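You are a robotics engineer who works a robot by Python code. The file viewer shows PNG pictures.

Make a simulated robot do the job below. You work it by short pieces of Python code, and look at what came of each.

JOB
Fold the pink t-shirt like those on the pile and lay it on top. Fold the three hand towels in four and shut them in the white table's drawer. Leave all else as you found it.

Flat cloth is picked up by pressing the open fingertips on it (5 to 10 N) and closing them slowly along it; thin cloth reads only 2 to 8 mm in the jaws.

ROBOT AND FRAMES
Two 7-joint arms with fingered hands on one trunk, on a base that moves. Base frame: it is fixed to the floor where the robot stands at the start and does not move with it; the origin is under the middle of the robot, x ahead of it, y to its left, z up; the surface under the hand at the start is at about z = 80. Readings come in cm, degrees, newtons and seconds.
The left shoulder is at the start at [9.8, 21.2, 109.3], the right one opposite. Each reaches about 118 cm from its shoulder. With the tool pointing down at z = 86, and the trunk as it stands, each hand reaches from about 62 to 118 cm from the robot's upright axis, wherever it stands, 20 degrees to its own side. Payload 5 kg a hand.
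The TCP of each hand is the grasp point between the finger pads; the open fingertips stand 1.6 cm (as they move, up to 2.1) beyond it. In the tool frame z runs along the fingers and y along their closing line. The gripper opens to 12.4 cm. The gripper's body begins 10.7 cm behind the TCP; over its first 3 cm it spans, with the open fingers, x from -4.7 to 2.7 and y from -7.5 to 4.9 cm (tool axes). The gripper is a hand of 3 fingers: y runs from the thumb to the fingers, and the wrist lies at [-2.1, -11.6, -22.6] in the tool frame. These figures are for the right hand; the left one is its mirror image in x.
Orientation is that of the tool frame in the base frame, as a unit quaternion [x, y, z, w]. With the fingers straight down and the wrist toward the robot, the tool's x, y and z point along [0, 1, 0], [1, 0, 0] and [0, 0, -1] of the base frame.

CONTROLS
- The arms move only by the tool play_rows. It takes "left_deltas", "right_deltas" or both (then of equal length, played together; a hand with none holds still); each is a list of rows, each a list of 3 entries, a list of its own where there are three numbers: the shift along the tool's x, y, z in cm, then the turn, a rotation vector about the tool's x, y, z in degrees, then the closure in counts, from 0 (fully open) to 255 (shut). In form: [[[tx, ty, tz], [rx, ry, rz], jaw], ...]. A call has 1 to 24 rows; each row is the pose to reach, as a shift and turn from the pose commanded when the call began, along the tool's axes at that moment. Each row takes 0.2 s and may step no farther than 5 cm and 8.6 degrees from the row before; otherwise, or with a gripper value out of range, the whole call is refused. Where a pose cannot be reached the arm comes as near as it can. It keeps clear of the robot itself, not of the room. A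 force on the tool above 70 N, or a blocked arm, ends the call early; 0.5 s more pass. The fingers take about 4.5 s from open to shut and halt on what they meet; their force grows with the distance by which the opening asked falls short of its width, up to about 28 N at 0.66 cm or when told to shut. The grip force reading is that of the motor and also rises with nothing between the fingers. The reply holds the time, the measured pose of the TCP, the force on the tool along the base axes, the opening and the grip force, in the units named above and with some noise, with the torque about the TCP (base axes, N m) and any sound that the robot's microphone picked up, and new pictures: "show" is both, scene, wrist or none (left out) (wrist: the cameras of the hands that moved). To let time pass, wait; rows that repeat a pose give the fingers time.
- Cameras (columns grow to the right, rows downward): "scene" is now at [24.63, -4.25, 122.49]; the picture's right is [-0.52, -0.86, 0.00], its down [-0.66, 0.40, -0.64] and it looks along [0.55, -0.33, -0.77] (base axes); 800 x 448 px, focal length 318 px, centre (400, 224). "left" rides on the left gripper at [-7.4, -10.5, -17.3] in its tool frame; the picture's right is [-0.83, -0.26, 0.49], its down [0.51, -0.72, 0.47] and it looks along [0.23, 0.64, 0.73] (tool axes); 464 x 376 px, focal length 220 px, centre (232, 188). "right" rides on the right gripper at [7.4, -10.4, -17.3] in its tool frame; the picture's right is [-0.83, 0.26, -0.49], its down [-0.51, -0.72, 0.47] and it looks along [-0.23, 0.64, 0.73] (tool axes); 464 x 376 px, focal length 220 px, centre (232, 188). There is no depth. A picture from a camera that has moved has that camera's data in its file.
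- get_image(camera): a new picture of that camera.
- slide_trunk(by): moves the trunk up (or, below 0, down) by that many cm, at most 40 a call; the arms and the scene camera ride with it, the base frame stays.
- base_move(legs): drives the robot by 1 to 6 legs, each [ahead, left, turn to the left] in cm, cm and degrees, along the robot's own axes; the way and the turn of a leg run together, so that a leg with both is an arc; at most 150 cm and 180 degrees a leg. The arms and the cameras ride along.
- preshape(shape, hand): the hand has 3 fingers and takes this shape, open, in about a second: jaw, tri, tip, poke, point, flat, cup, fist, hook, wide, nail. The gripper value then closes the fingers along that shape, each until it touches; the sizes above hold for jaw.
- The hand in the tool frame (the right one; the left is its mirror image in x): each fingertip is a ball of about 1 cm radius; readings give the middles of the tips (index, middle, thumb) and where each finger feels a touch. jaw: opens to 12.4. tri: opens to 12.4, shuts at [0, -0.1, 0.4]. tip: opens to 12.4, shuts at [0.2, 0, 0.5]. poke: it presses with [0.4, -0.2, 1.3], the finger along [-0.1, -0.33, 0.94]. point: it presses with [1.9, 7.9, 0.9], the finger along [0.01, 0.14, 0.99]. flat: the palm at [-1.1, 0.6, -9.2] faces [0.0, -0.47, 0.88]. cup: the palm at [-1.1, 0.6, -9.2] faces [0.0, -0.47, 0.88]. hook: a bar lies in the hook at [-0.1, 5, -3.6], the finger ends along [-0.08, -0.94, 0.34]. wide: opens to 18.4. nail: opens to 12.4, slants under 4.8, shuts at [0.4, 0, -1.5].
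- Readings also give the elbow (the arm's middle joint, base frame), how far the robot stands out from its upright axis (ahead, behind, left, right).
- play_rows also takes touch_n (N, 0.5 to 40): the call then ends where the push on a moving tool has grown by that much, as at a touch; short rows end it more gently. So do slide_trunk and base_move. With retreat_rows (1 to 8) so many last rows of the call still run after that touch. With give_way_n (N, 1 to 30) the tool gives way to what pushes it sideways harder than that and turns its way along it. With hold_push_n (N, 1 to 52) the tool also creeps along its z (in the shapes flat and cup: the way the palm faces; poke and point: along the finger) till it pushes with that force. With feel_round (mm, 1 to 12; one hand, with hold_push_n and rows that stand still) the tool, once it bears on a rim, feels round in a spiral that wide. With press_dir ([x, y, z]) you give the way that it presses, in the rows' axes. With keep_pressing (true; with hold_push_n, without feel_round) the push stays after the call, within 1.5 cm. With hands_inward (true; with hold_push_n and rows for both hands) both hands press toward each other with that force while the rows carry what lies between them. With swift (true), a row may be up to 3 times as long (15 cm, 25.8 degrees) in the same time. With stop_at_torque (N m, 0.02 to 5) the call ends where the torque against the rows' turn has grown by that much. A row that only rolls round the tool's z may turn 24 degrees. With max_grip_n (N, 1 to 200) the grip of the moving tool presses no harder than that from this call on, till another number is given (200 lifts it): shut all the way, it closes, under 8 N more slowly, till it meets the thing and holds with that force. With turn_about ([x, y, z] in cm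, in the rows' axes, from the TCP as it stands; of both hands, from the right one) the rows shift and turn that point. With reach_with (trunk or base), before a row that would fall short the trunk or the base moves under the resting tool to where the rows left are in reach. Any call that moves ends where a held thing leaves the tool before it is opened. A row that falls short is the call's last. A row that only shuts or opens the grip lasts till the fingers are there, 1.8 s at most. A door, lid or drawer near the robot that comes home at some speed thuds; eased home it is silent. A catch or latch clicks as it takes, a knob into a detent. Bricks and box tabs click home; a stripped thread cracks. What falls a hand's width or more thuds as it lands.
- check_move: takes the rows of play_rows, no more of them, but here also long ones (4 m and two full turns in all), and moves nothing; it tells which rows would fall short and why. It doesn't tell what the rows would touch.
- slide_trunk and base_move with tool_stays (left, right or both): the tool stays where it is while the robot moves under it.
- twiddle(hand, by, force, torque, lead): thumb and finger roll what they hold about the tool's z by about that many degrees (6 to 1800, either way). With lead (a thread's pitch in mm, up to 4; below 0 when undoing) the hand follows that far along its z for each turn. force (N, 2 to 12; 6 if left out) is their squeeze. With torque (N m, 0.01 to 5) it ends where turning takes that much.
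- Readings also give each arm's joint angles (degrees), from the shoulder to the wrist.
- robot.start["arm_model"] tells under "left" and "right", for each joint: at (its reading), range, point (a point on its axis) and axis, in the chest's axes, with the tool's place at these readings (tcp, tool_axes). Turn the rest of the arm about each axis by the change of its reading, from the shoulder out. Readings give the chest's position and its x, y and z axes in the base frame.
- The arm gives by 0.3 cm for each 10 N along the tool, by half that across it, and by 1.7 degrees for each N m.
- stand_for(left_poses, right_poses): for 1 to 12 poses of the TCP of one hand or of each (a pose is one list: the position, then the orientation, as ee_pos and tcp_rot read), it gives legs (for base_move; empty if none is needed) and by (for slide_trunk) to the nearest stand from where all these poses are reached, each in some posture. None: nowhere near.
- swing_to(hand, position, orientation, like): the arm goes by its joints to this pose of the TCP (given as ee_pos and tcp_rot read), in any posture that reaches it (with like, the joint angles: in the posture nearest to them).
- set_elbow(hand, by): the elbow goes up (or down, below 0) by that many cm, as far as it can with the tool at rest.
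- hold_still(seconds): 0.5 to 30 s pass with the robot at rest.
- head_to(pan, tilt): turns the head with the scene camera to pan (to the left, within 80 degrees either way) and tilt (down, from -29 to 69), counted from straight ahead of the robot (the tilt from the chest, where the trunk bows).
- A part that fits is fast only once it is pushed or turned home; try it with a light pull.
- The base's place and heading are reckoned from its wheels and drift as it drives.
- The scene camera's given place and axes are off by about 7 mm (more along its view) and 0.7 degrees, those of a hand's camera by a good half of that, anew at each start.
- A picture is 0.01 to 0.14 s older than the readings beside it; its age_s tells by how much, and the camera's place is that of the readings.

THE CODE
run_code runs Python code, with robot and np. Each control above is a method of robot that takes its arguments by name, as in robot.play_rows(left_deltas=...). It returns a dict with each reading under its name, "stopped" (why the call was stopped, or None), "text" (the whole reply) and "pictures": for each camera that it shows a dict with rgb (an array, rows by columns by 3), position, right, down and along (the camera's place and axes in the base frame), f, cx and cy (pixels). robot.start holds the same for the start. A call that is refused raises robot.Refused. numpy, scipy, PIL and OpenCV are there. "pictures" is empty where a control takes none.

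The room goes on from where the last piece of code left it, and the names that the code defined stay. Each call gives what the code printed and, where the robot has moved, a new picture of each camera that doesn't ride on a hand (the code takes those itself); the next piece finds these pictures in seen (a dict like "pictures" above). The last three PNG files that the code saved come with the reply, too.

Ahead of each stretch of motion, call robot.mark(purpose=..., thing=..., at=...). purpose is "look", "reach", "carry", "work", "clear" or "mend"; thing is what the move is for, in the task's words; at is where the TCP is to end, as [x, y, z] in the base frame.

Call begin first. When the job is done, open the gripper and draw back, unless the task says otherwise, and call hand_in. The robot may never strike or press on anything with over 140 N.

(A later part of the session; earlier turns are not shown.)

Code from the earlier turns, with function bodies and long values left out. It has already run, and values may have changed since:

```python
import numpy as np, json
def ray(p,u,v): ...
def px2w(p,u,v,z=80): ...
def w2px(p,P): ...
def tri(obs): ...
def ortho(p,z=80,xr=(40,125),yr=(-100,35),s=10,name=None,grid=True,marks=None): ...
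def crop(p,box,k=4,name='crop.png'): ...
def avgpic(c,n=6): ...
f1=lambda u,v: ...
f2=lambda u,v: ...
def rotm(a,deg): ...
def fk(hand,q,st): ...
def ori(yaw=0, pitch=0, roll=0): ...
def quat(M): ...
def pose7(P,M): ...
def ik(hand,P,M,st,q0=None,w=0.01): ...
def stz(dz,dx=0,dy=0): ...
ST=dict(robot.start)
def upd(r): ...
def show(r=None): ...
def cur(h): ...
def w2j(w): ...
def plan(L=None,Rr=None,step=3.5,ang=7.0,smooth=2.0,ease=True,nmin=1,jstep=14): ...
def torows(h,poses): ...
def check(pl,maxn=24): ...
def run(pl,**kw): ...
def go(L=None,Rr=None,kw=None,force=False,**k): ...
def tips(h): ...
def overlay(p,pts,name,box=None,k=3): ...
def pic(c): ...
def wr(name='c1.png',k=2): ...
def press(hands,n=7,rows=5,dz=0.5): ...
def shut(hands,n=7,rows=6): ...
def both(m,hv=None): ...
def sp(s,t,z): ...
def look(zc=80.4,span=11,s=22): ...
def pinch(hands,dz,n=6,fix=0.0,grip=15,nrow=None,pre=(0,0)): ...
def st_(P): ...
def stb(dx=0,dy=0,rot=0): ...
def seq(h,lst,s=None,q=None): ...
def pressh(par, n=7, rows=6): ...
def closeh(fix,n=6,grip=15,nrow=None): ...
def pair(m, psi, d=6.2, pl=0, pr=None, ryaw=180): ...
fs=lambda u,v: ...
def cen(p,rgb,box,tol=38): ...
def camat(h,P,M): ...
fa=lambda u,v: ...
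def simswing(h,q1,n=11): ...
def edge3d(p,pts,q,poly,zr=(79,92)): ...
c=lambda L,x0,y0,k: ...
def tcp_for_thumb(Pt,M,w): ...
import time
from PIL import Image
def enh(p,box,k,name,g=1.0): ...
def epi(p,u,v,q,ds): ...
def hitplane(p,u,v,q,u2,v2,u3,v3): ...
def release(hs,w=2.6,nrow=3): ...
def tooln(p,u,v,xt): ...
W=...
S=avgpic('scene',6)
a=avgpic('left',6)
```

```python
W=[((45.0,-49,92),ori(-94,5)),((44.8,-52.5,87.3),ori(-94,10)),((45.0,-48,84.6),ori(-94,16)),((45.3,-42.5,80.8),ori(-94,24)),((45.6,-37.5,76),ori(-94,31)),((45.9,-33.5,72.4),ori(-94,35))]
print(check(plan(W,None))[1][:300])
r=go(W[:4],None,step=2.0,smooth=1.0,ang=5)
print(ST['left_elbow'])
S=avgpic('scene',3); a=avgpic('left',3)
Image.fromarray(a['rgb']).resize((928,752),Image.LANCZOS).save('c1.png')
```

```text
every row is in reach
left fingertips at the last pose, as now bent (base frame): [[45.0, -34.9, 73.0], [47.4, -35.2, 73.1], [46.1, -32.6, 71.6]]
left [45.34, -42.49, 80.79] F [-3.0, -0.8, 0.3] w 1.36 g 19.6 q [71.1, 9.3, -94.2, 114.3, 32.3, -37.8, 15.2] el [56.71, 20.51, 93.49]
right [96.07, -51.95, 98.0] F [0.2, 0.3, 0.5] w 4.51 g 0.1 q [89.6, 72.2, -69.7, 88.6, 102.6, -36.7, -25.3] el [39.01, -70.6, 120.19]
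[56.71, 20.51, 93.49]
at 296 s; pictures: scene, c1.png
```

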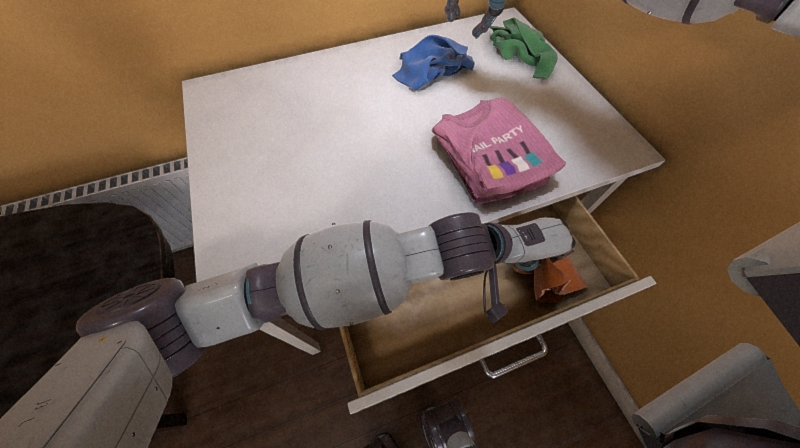

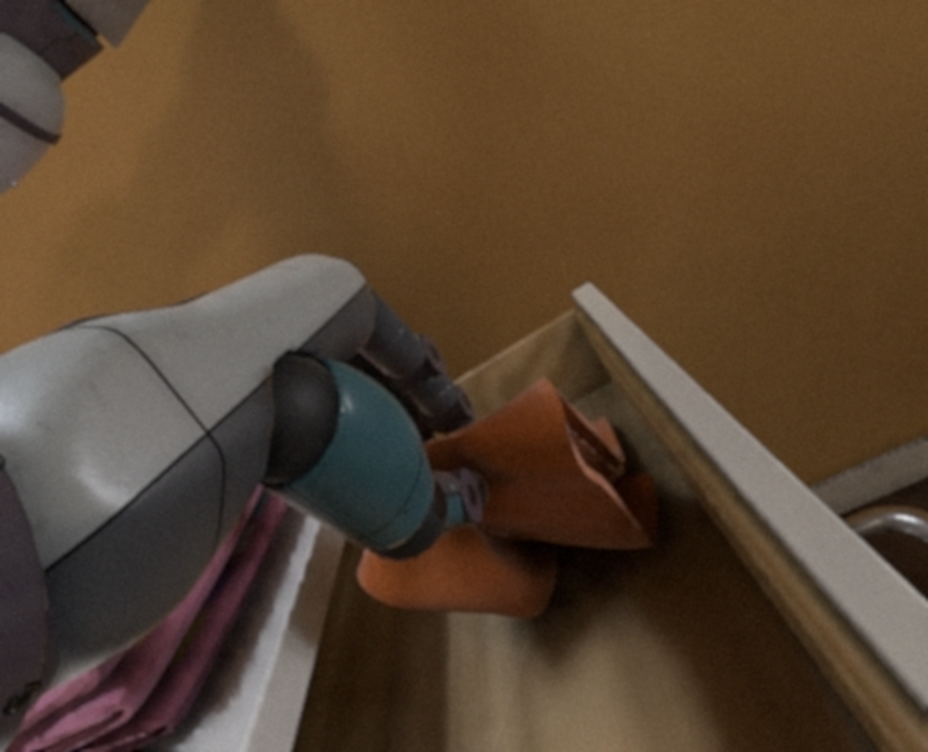

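```python
r=upd(robot.set_elbow(hand='left',by=10)); show(r)
r=go(W[4:],None,step=1.8,smooth=1.0,ang=5)
S=avgpic('scene',3); a=avgpic('left',3)
enh(a,(150,130,380,350),4,'c1.png',1.5); enh(S,(440,200,640,330),6,'c3.png',1.4)
```

```text
left [45.39, -42.49, 80.86] F [-2.9, -0.8, 0.0] w 1.36 g 19.8 q [88.2, 5.8, -109.0, 114.3, 17.9, -29.8, 45.6] el [64.71, 17.7, 104.19]
right [96.07, -51.92, 98.02] F [0.3, 0.1, 0.4] w 4.51 g 0.0 q [89.7, 72.2, -69.6, 88.6, 102.6, -36.8, -25.3] el [39.01, -70.6, 120.19]
left [45.89, -33.56, 72.32] F [-2.9, -0.5, 0.4] w 1.36 g 20.2 q [71.4, 22.6, -105.5, 111.8, 1.9, -9.3, 39.2] el [54.7, 31.39, 94.7]
right [96.06, -51.93, 98.01] F [-0.1, 0.2, 0.5] w 4.51 g 0.1 q [89.6, 72.2, -69.6, 88.6, 102.6, -36.7, -25.3] el [39.01, -70.6, 120.19]
at 299 s; pictures: scene, c1.png, c3.png
```

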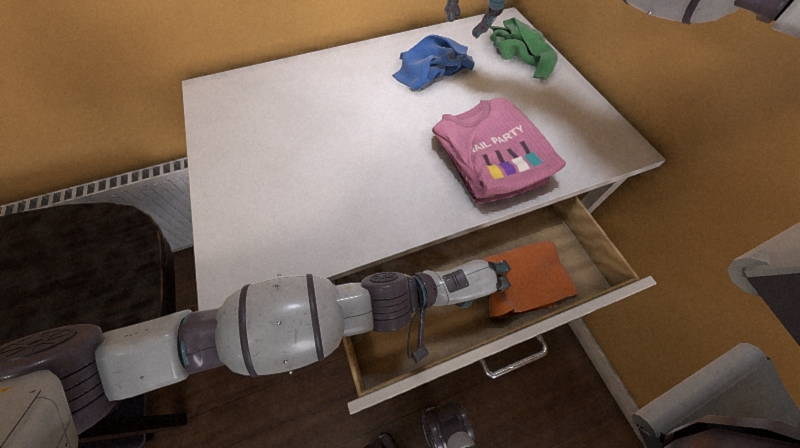

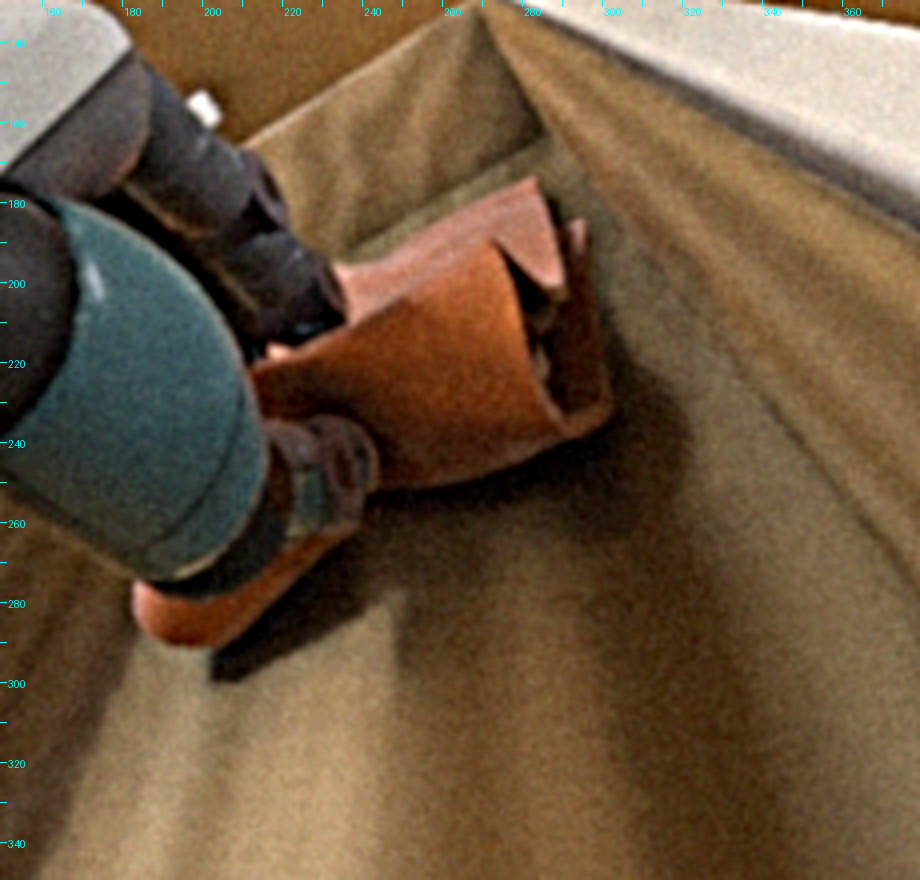

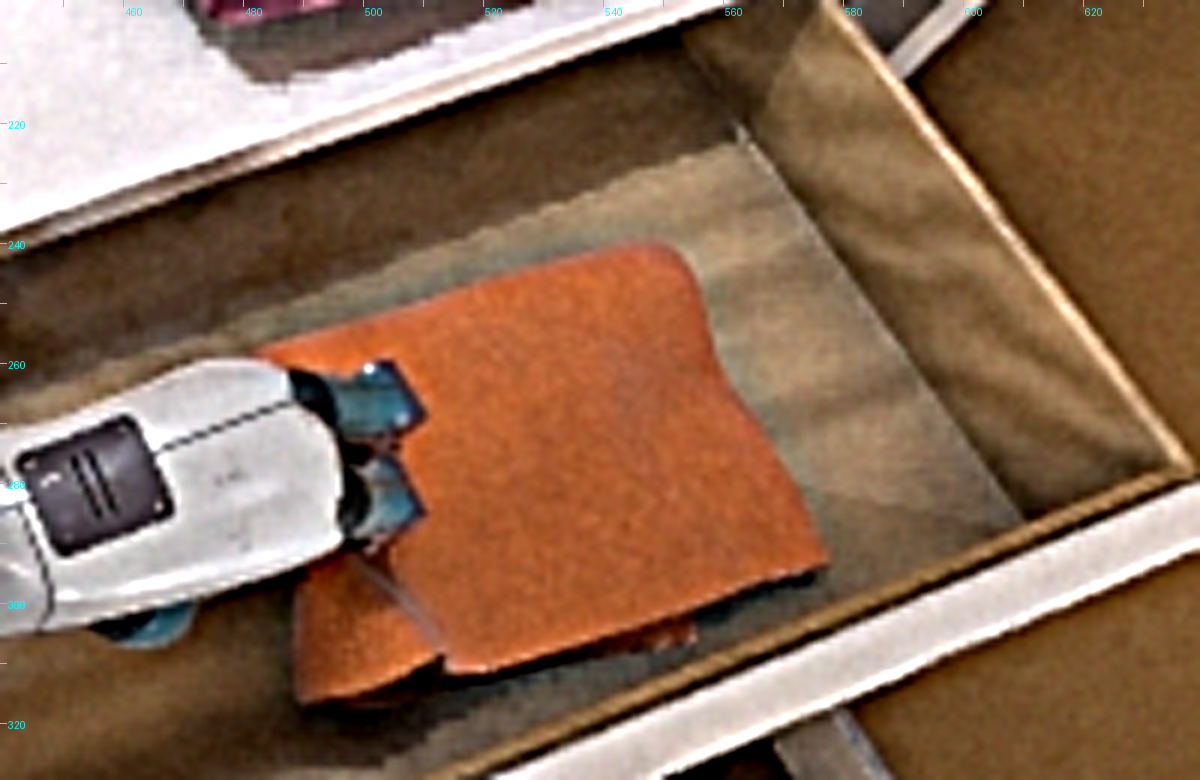

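```python
r=go([((45.95,-32.4,71.3),ori(-94,39))],None,step=0.8,nmin=2)
robot.mark(purpose='clear',thing='orange hand towel',at=[48,-20,84])
release(['left'],w=3.6)
P,M=cur('left')
r=go([(P+[0.2,3,0.2],M),(P+[0.4,6.5,1.5],M),(P+[1,10,8],ori(-92,32)),((54,-12,88),ori(-85,25))],None,step=2.4,smooth=1.0)
S=avgpic('scene',4); a=avgpic('left',3)
enh(a,(150,100,400,330),4,'c1.png',1.5); ortho(S,70.5,(28,62),(-66,-15),20,'c3.png')
```

```text
left [45.94, -32.4, 71.32] F [-2.4, -0.7, 1.2] w 1.36 g 19.9 q [67.6, 25.0, -103.1, 110.1, -0.2, -3.3, 37.8] el [52.2, 33.3, 93.2]
right [96.06, -51.96, 98.01] F [0.2, 0.2, 0.3] w 4.51 g 0.1 q [89.7, 72.2, -69.7, 88.6, 102.6, -36.7, -25.3] el [39.01, -70.6, 120.19]
left [45.9, -33.39, 72.05] F [-2.6, -0.5, 0.4] w 3.56 g 0.1 q [67.9, 24.0, -102.9, 110.3, 0.2, -4.2, 38.1] el [52.6, 32.51, 93.19]
right [96.07, -51.94, 98.0] F [0.3, 0.5, 0.5] w 4.51 g 0.1 q [89.7, 72.2, -69.7, 88.6, 102.6, -36.8, -25.3] el [39.01, -70.6, 120.19]
left [53.89, -11.99, 88.14] F [-2.7, -0.8, 0.5] w 3.61 g 0.1 q [103.1, 48.5, -116.6, 137.6, 17.1, -15.3, 44.6] el [55.29, 49.9, 118.29]
right [96.07, -51.96, 97.95] F [0.1, 0.4, 0.6] w 4.51 g 0.1 q [89.5, 72.1, -69.7, 88.5, 102.7, -36.6, -25.4] el [39.01, -70.59, 120.3]
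at 305 s; pictures: scene, c1.png, c3.png
```

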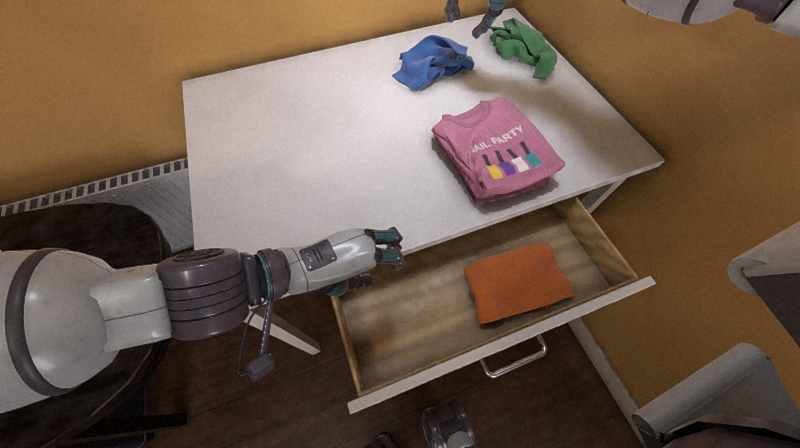

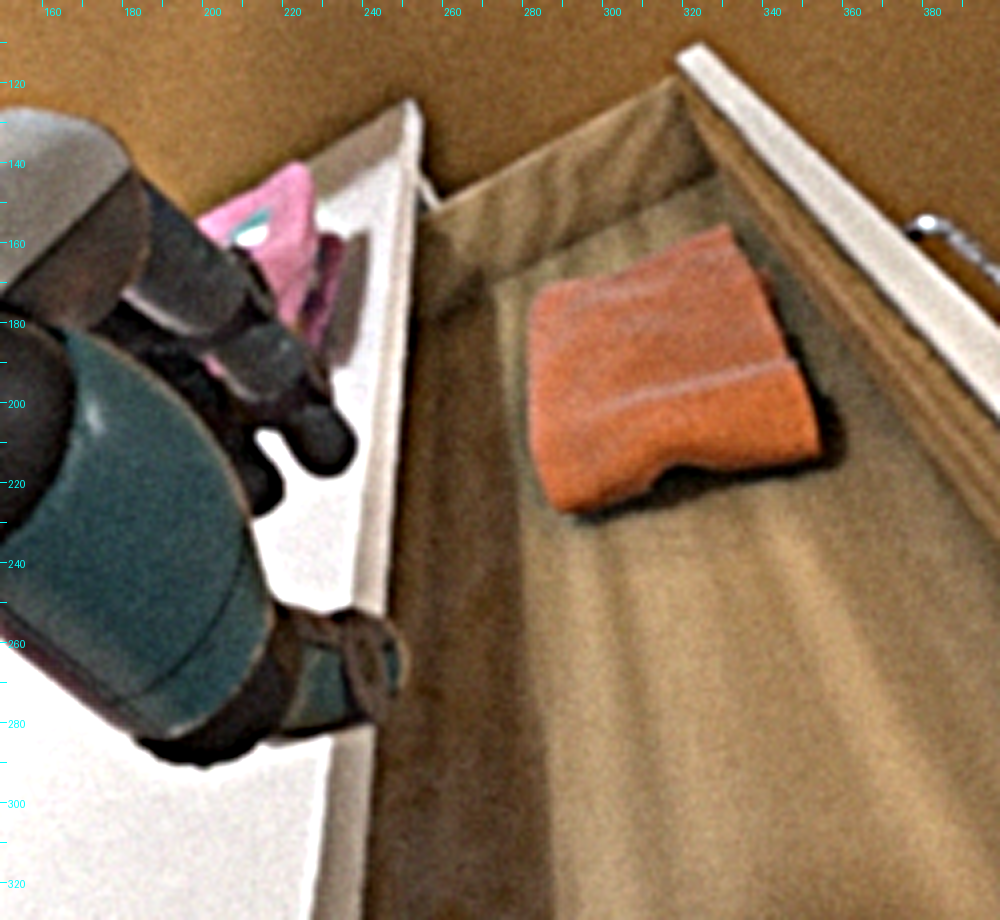

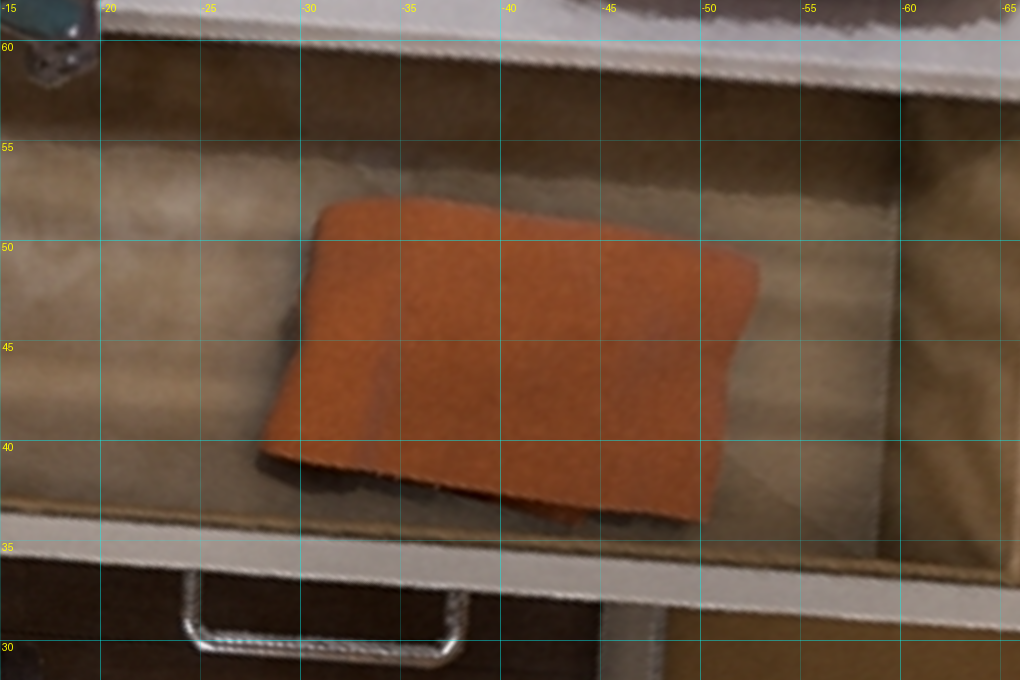

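```python
S=avgpic('scene',10); a=avgpic('left',10)
enh(a,(270,140,370,240),10,'c1.png',1.6); enh(S,(455,230,590,335),10,'c3.png',1.7)
```

```text
at 305 s; pictures: c1.png, c3.png
```

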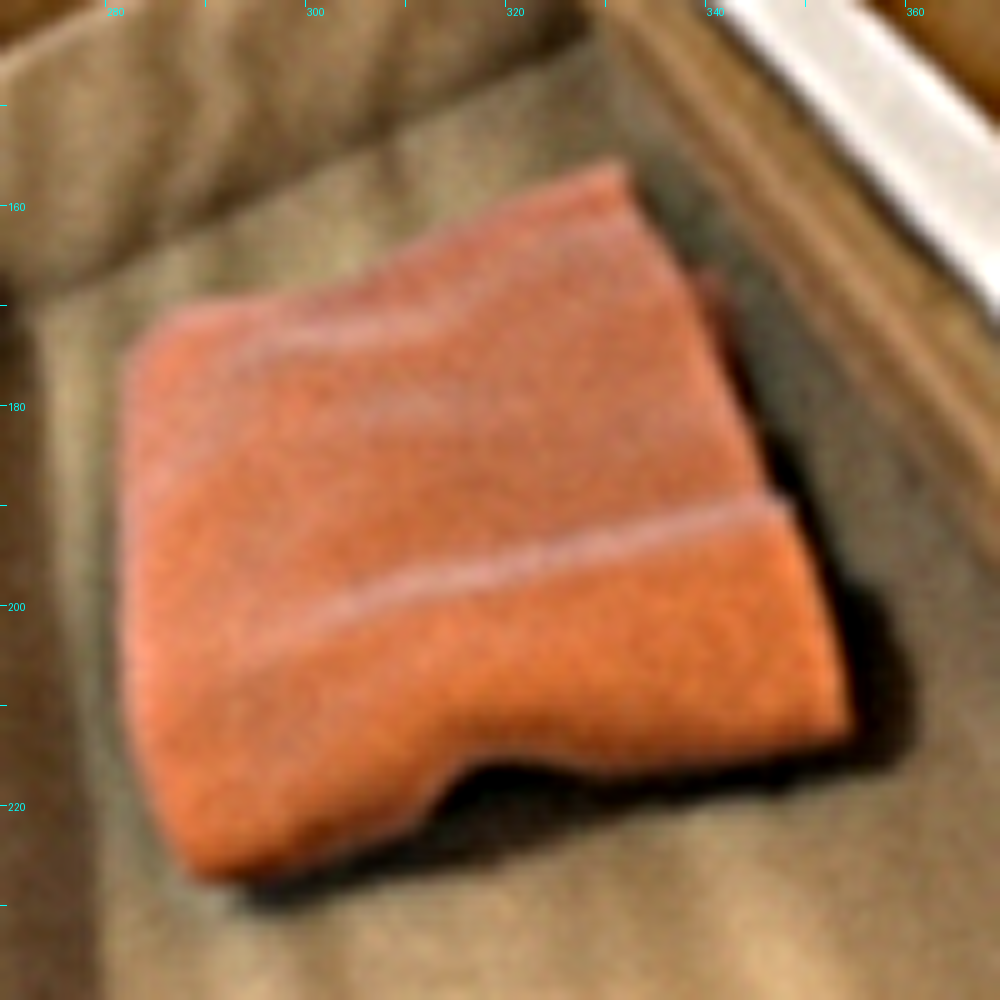

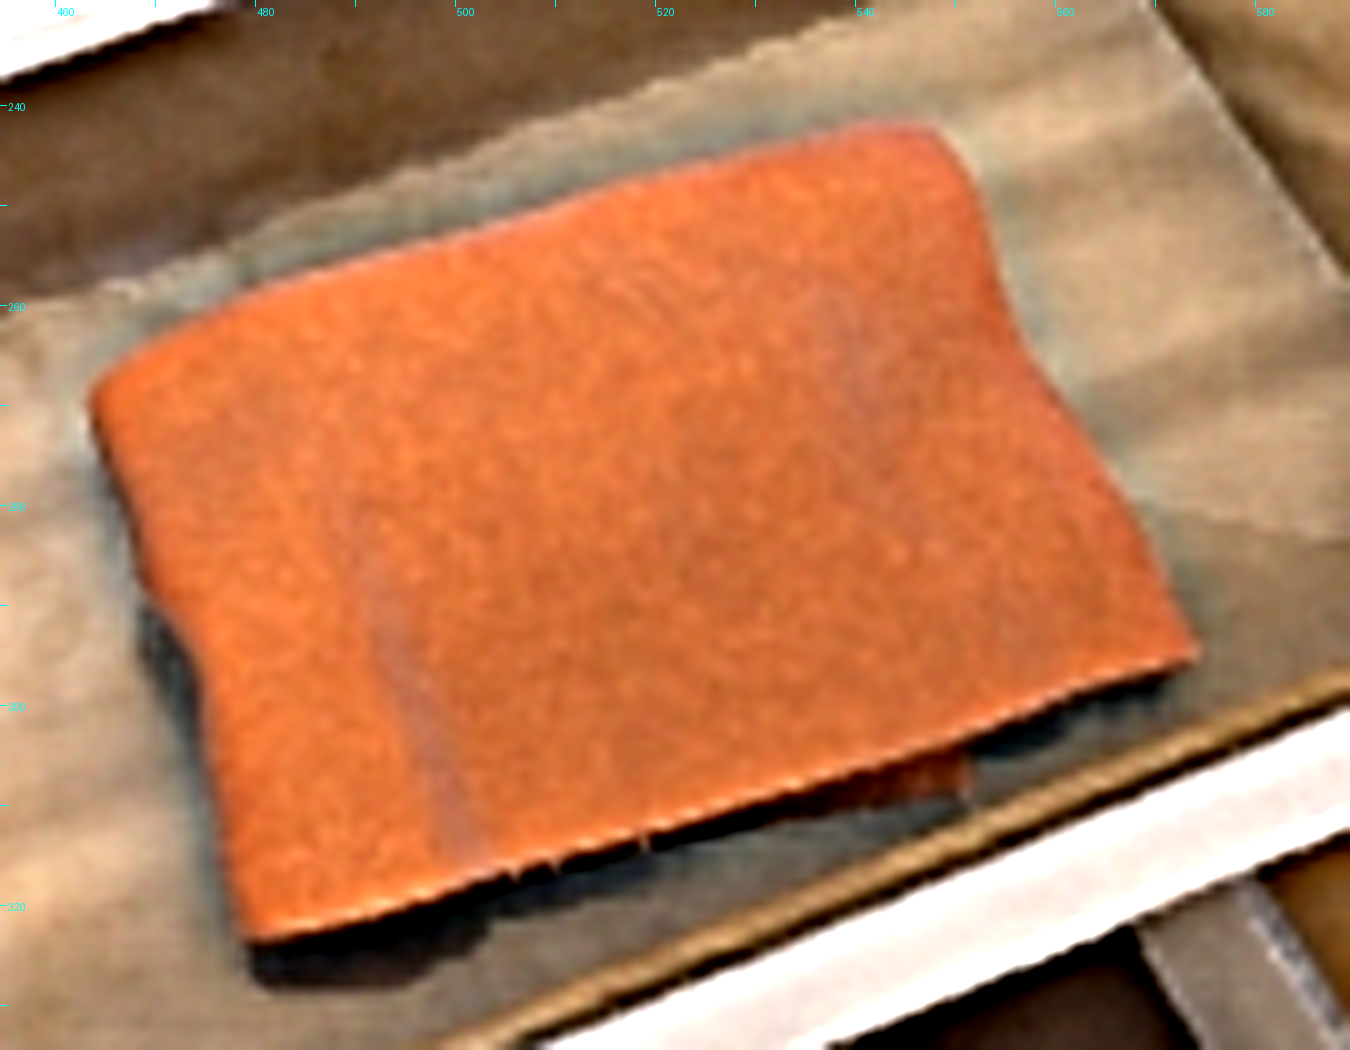

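```python
for n,u,v in [('top',(331.5,155.5),(574,295)),('bottom',(341,167),(551.5,309)),('foldnear',(355,212),(480,324)),('hump',(348,190),(503,316)),('foldfar',(289,226),(464,269)),('endfar',(283,173),(549,243))]:
    X,res=tri([(a,*u),(S,*v)]); print(n,X.round(1),np.round(res,2))
print(px2w(S,551.5,309,69.3).round(1),px2w(a,341,167,69.3).round(1),px2w(S,574,295,70.3).round(1),px2w(a,331.5,155.5,70.3).round(1))
```

```text
top [ 36.7 -52.1  67.7] [0.71 0.71]
bottom [ 36.5 -45.8  67.2] [0.95 0.95]
foldnear [ 40.3 -29.   68.1] [0.76 0.76]
hump [ 39.3 -34.   69.4] [0.53 0.53]
foldfar [ 52.5 -31.7  69.2] [0.64 0.64]
endfar [ 49.9 -54.2  68.9] [0.93 0.93]
[ 35.6 -44.4  69.3] [ 37.9 -42.9  69.3] [ 36.  -50.3  70.3] [ 38.  -47.9  70.3]
at 305 s; pictures: none, as the robot has not moved
```

```python
P,M=cur('left'); P0=np.array([46.0,-40.06,98.12]); M0=ori(-94,0); T=M0@M.T
a0=dict(a); a0['position']=P0+T@(np.array(a['position'])-P)
for k in ('right','down','along'): a0[k]=T@np.array(a[k])
for u in [(329,262),(323,247),(320,241)]:
    for v in [(538.5,292),(547,292),(553,291)]:
        X,res=tri([(a0,*u),(S,*v)]); print(u,v,X.round(1),round(res[0],2))
```

```text
(329, 262) (538.5, 292) [ 39.4 -38.2  80.6] 0.44
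(329, 262) (547, 292) [ 38.9 -37.   85.3] 0.9
(329, 262) (553, 291) [ 38.6 -36.2  88.8] 1.13
(323, 247) (538.5, 292) [ 39.6 -43.2  71.4] 0.2
(323, 247) (547, 292) [ 39.  -41.5  77. ] 0.42
(323, 247) (553, 291) [ 38.7 -40.2  81.6] 0.73
(320, 241) (538.5, 292) [ 39.7 -46.   66.2] 0.54
(320, 241) (547, 292) [ 39.1 -44.3  72.2] 0.16
(320, 241) (553, 291) [ 38.7 -42.6  77.3] 0.53
at 305 s; pictures: none, as the robot has not moved
```

```python
print([px2w(a,*uv,70.6).round(1) for uv in [(355,212),(320,216),(289,226)]])
Mg=ori(-98,14); Pg=np.array([46.3,-31.2,72.0]); j=w2j(4.8)
robot.mark(purpose='mend',thing='orange hand towel',at=list(Pg))
r=go([((49,-22,83),ori(-94,20),j),(Pg+[0.2,1.5,4],Mg,j),(Pg,Mg,j)],None,step=3.0,smooth=1.0)
pressh({'left':(0,0,0.6)},n=4,rows=5)
print(tips('left').round(1))
S=avgpic('scene',3); a=avgpic('left',3)
enh(a,(150,130,380,350),4,'c1.png',1.5); enh(S,(420,200,620,340),6,'c3.png',1.4)
```

```text
[array([ 41.3, -26.7,  70.6]), array([ 46.7, -29.2,  70.6]), array([ 52.8, -30.2,  70.6])]
left [46.29, -31.2, 71.95] F [-2.9, -1.3, 0.7] w 4.62 g 0.1 q [94.1, 11.7, -121.2, 115.4, 19.2, -24.1, 44.4] el [66.0, 22.9, 108.2]
right [96.07, -51.95, 98.0] F [0.2, 0.3, 0.6] w 4.51 g 0.0 q [89.6, 72.2, -69.7, 88.6, 102.6, -36.7, -25.3] el [38.99, -70.59, 120.22]
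left [46.23, -31.4, 71.09] F [-3.0, -0.9, 1.8] w 4.71 g 0.1 q [93.1, 11.6, -121.2, 114.4, 18.6, -23.7, 44.1] el [65.7, 22.79, 107.4]
right [96.06, -51.94, 97.97] F [0.0, 0.3, 0.5] w 4.51 g 0.1 q [89.6, 72.2, -69.7, 88.6, 102.6, -36.7, -25.4] el [38.99, -70.59, 120.22]
[('left', [0.11, -0.38, 0.3])]
[[ 44.9 -34.6  71.4]
 [ 47.2 -35.   71.4]
 [ 46.8 -28.1  69.8]]
at 309 s; pictures: scene, c1.png, c3.png
```

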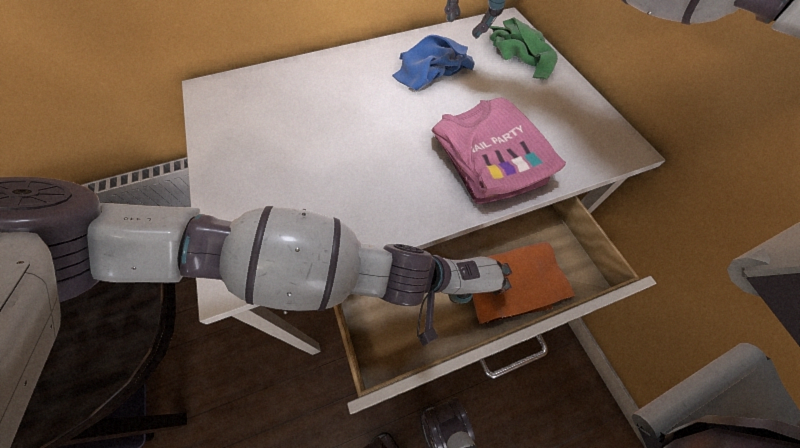

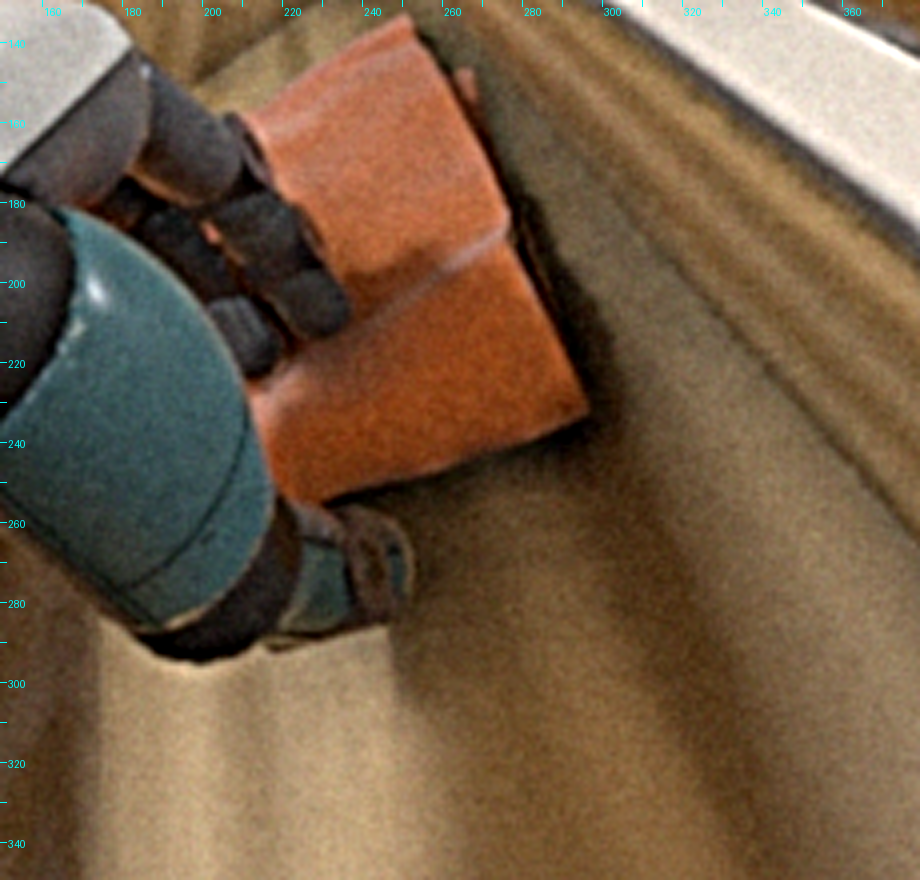

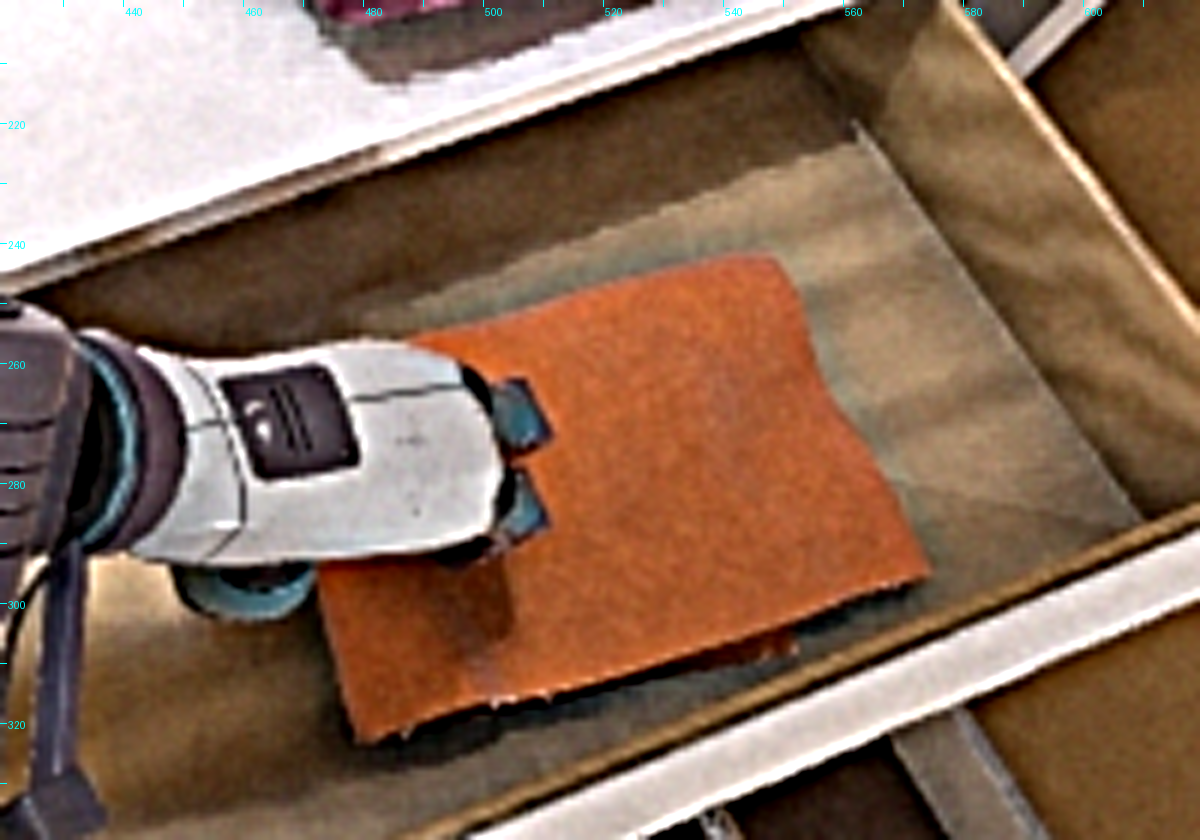

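```python
r=closeh({'left':1},n=3.5,grip=20)
print(tips('left').round(1))
S=avgpic('scene',3); a=avgpic('left',3)
enh(a,(150,130,380,350),4,'c1.png',1.5); enh(S,(420,200,620,340),6,'c3.png',1.4)
```

```text
left [45.97, -33.32, 71.46] F [-3.2, -1.0, 4.4] w 0.0 g 19.6 q [92.9, 9.4, -120.4, 113.3, 19.6, -24.6, 44.2] el [65.9, 20.98, 107.19]
right [96.05, -51.93, 97.98] F [0.1, 0.3, 0.3] w 4.51 g 0.1 q [89.6, 72.2, -69.7, 88.6, 102.6, -36.7, -25.4] el [38.99, -70.59, 120.22]
[('left', [[-0.93, 0.9, 0.57], [1.47, 0.99, 0.49], [-0.06, -1.61, 0.46]])]
[[ 44.9 -34.2  71.1]
 [ 47.3 -34.6  71.2]
 [ 46.1 -31.9  70.6]]
at 312 s; pictures: scene, c1.png, c3.png
```

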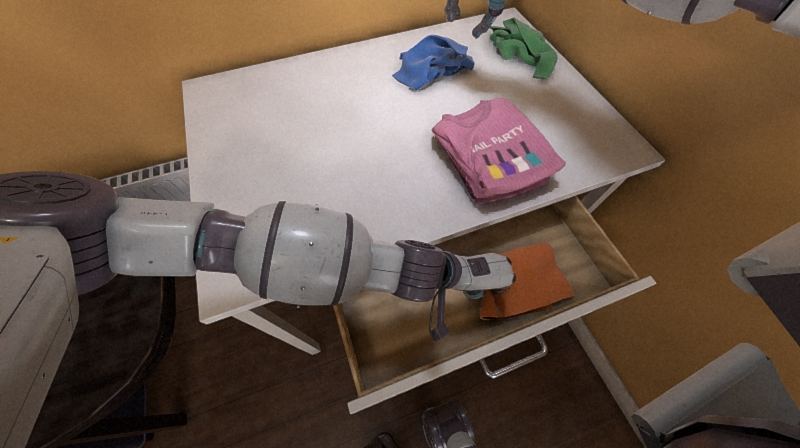

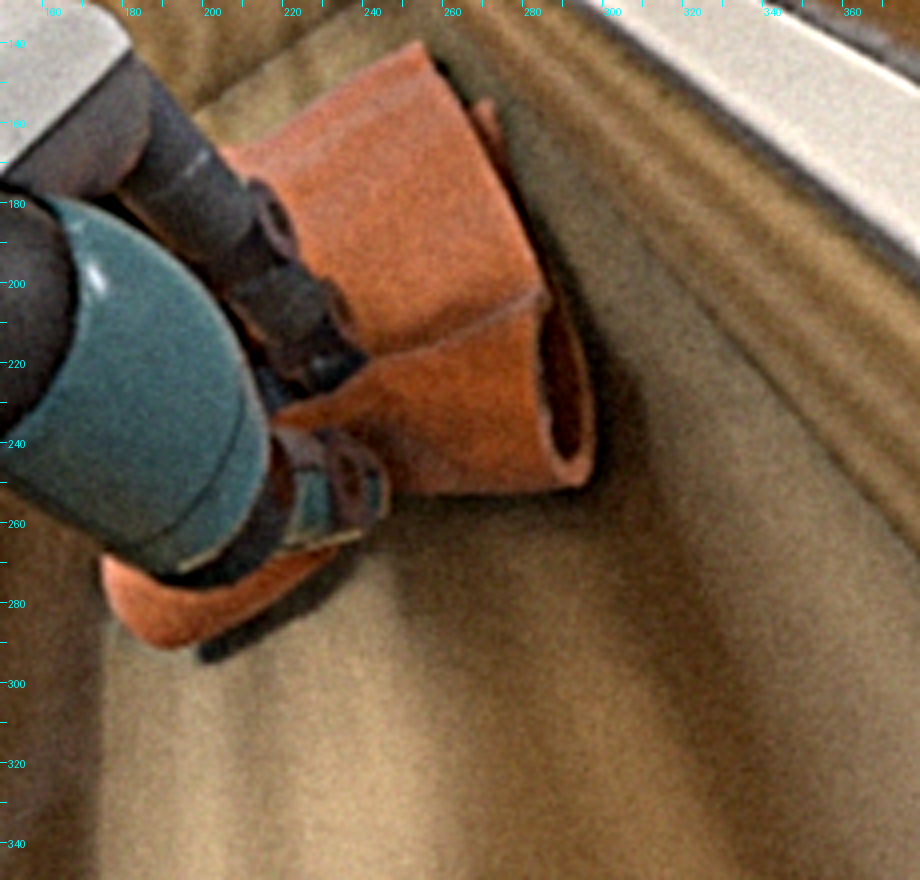

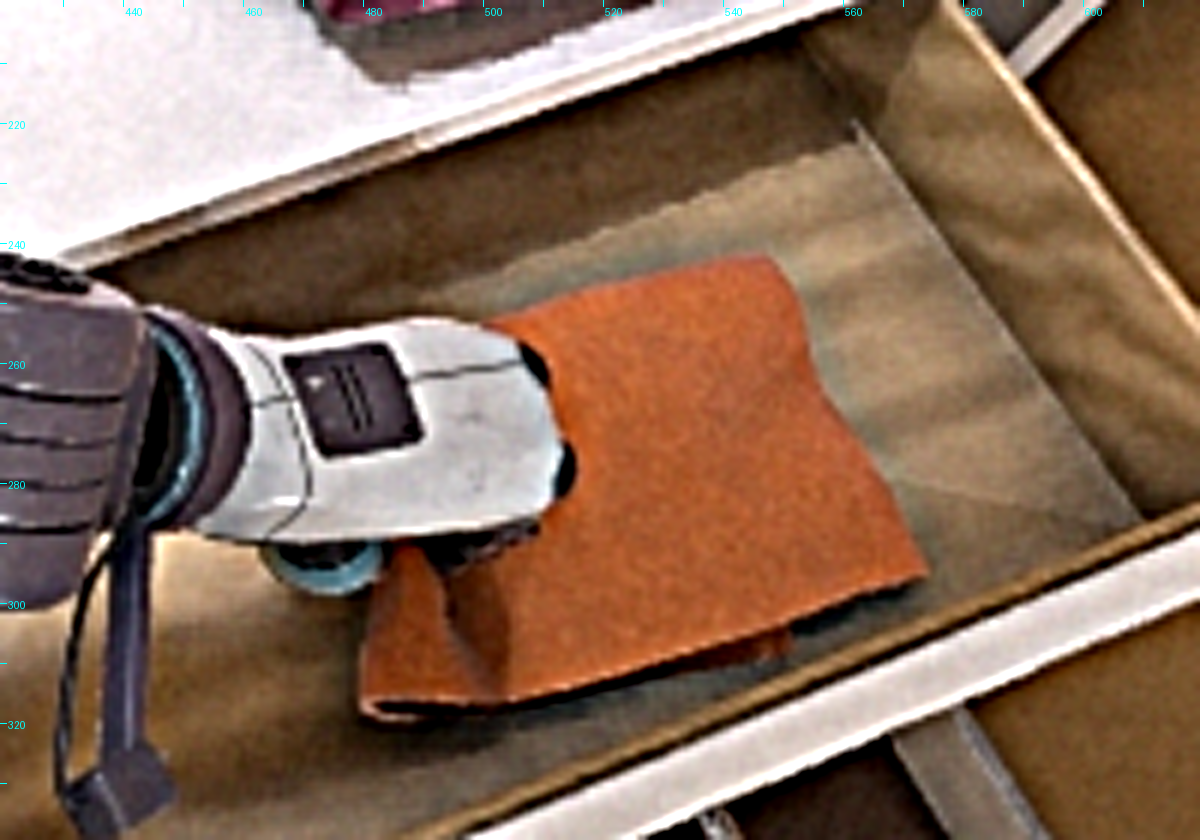

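```python
print({k:v for k,v in ST.items() if k.startswith('left') and ('touch' in k or 'feel' in k or 'width' in k)})
r=go([((45.8,-34.5,75),ori(-97,12)),((45.5,-38,83),ori(-95,5)),((45.6,-40,92.5),ori(-94,0))],None,step=2.0,smooth=1.0)
time.sleep(0.6)
print(ST['left_fingertips'])
S=avgpic('scene',5); a=avgpic('left',5)
enh(a,(150,150,380,370),4,'c1.png',1.5); enh(S,(460,170,640,330),6,'c3.png',1.4)
```

```text
{'left_width': 0.0, 'left_touch': [[-1.42, 3.28, 1.55], None, None]}
left [45.52, -40.02, 92.35] F [-3.2, -1.7, -0.1] w 0.0 g 20.2 q [100.9, -2.3, -96.9, 118.5, 56.0, -59.0, 32.6] el [68.5, 10.8, 115.09]
right [96.05, -51.95, 97.95] F [0.1, 0.3, 0.3] w 4.51 g 0.1 q [89.4, 72.1, -69.8, 88.4, 102.7, -36.6, -25.5] el [38.99, -70.62, 120.3]
[[-0.94, 0.87, 0.56], [1.6, 0.97, 0.45], [0.1, -1.58, 0.42]]
at 317 s; pictures: scene, c1.png, c3.png
```

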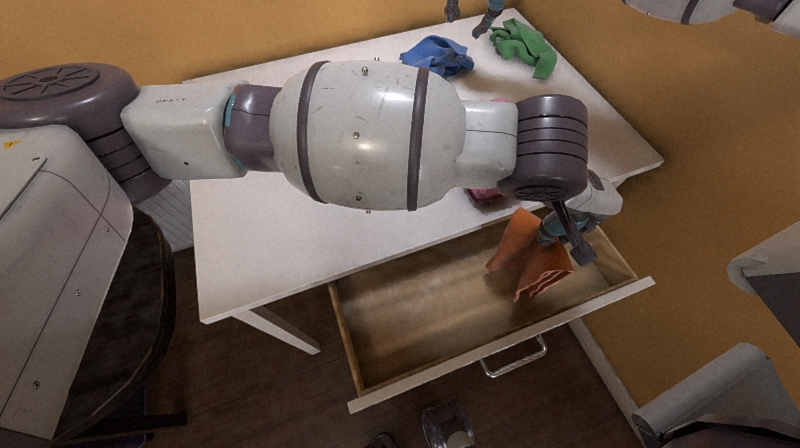

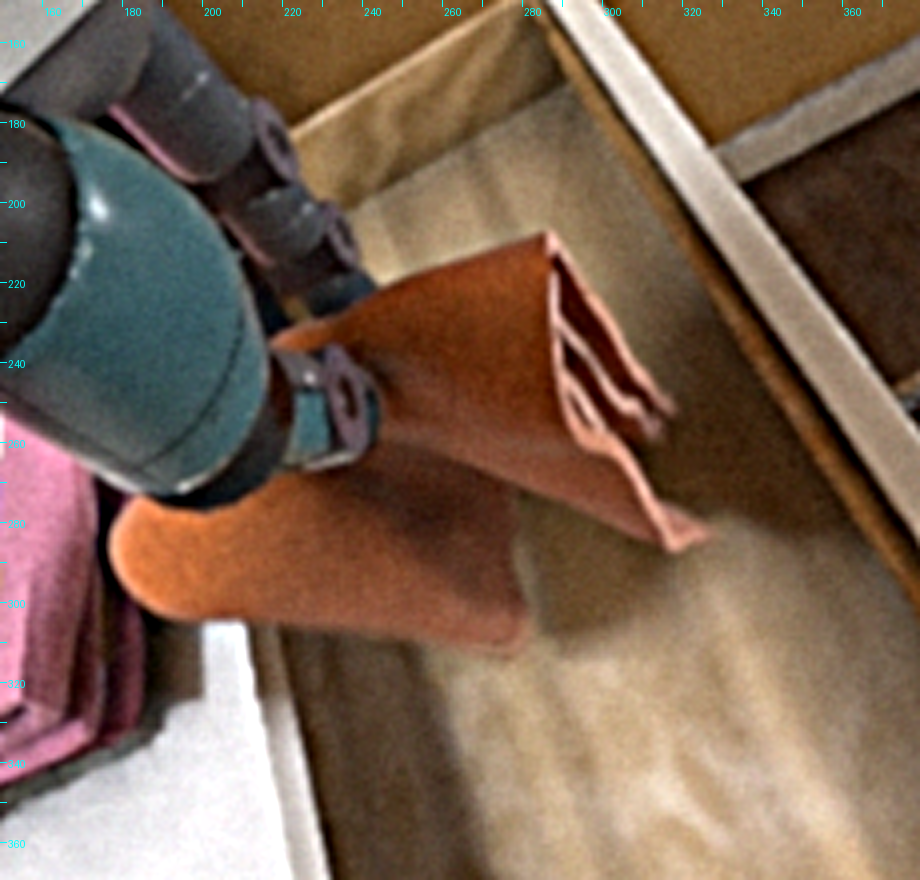

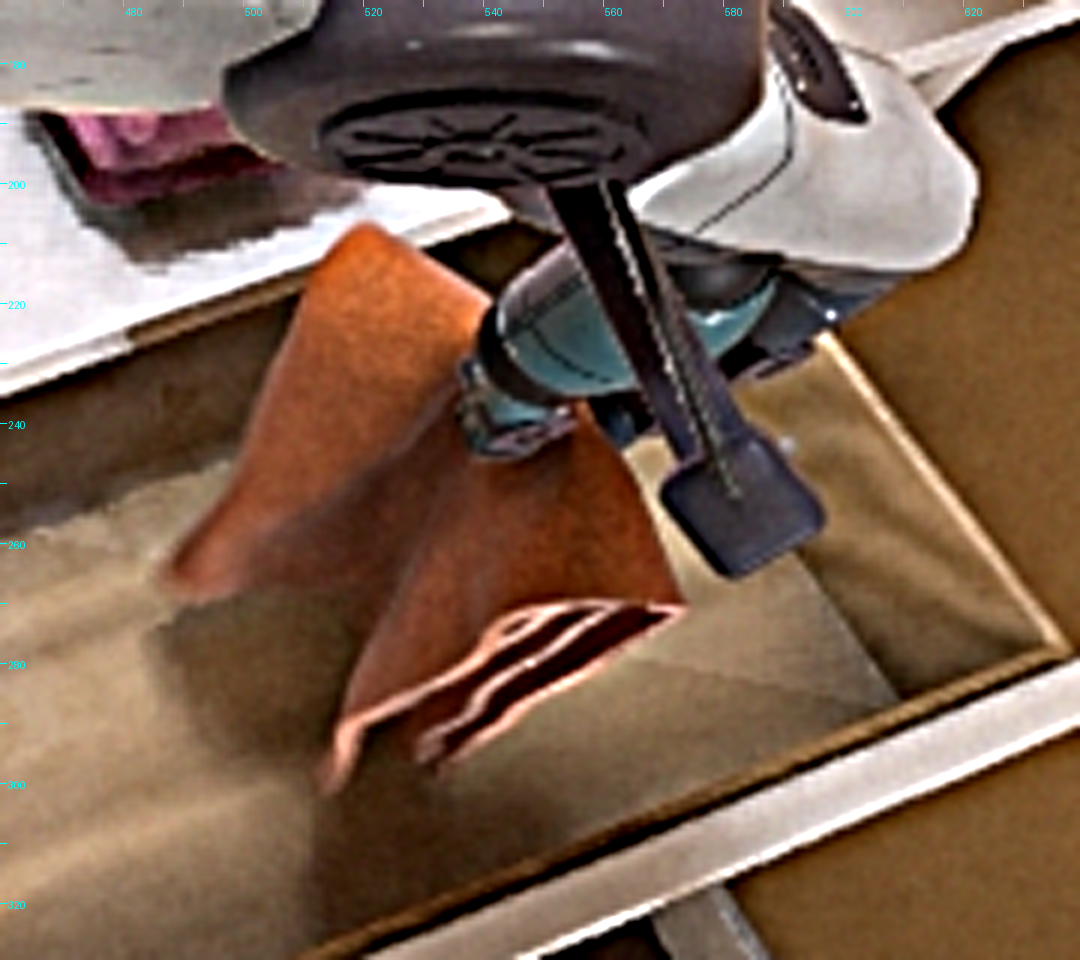

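```python
S=avgpic('scene',6); a=avgpic('left',6)
enh(a,(260,195,350,320),8,'c1.png',1.6); enh(S,(480,250,585,312),11,'c3.png',1.6)
for n,u,v in [('D',(326,283),(514,301)),('A',(318,252),(532,298)),('B',(313,259),(529,295)),('far',(277,313),(487,266)),('top',(287,207),(574,271))]:
    X,res=tri([(a,*u),(S,*v)]); print(n,X.round(1),np.round(res,2))
```

```text
D [ 40.8 -36.   73.9] [0.67 0.67]
A [ 39.7 -41.2  70.8] [0.44 0.44]
B [ 40.6 -39.8  73.3] [0.69 0.69]
far [ 49.6 -35.4  73.5] [0.44 0.44]
top [ 39.2 -41.   89.5] [0.52 0.52]
at 317 s; pictures: c1.png, c3.png
```

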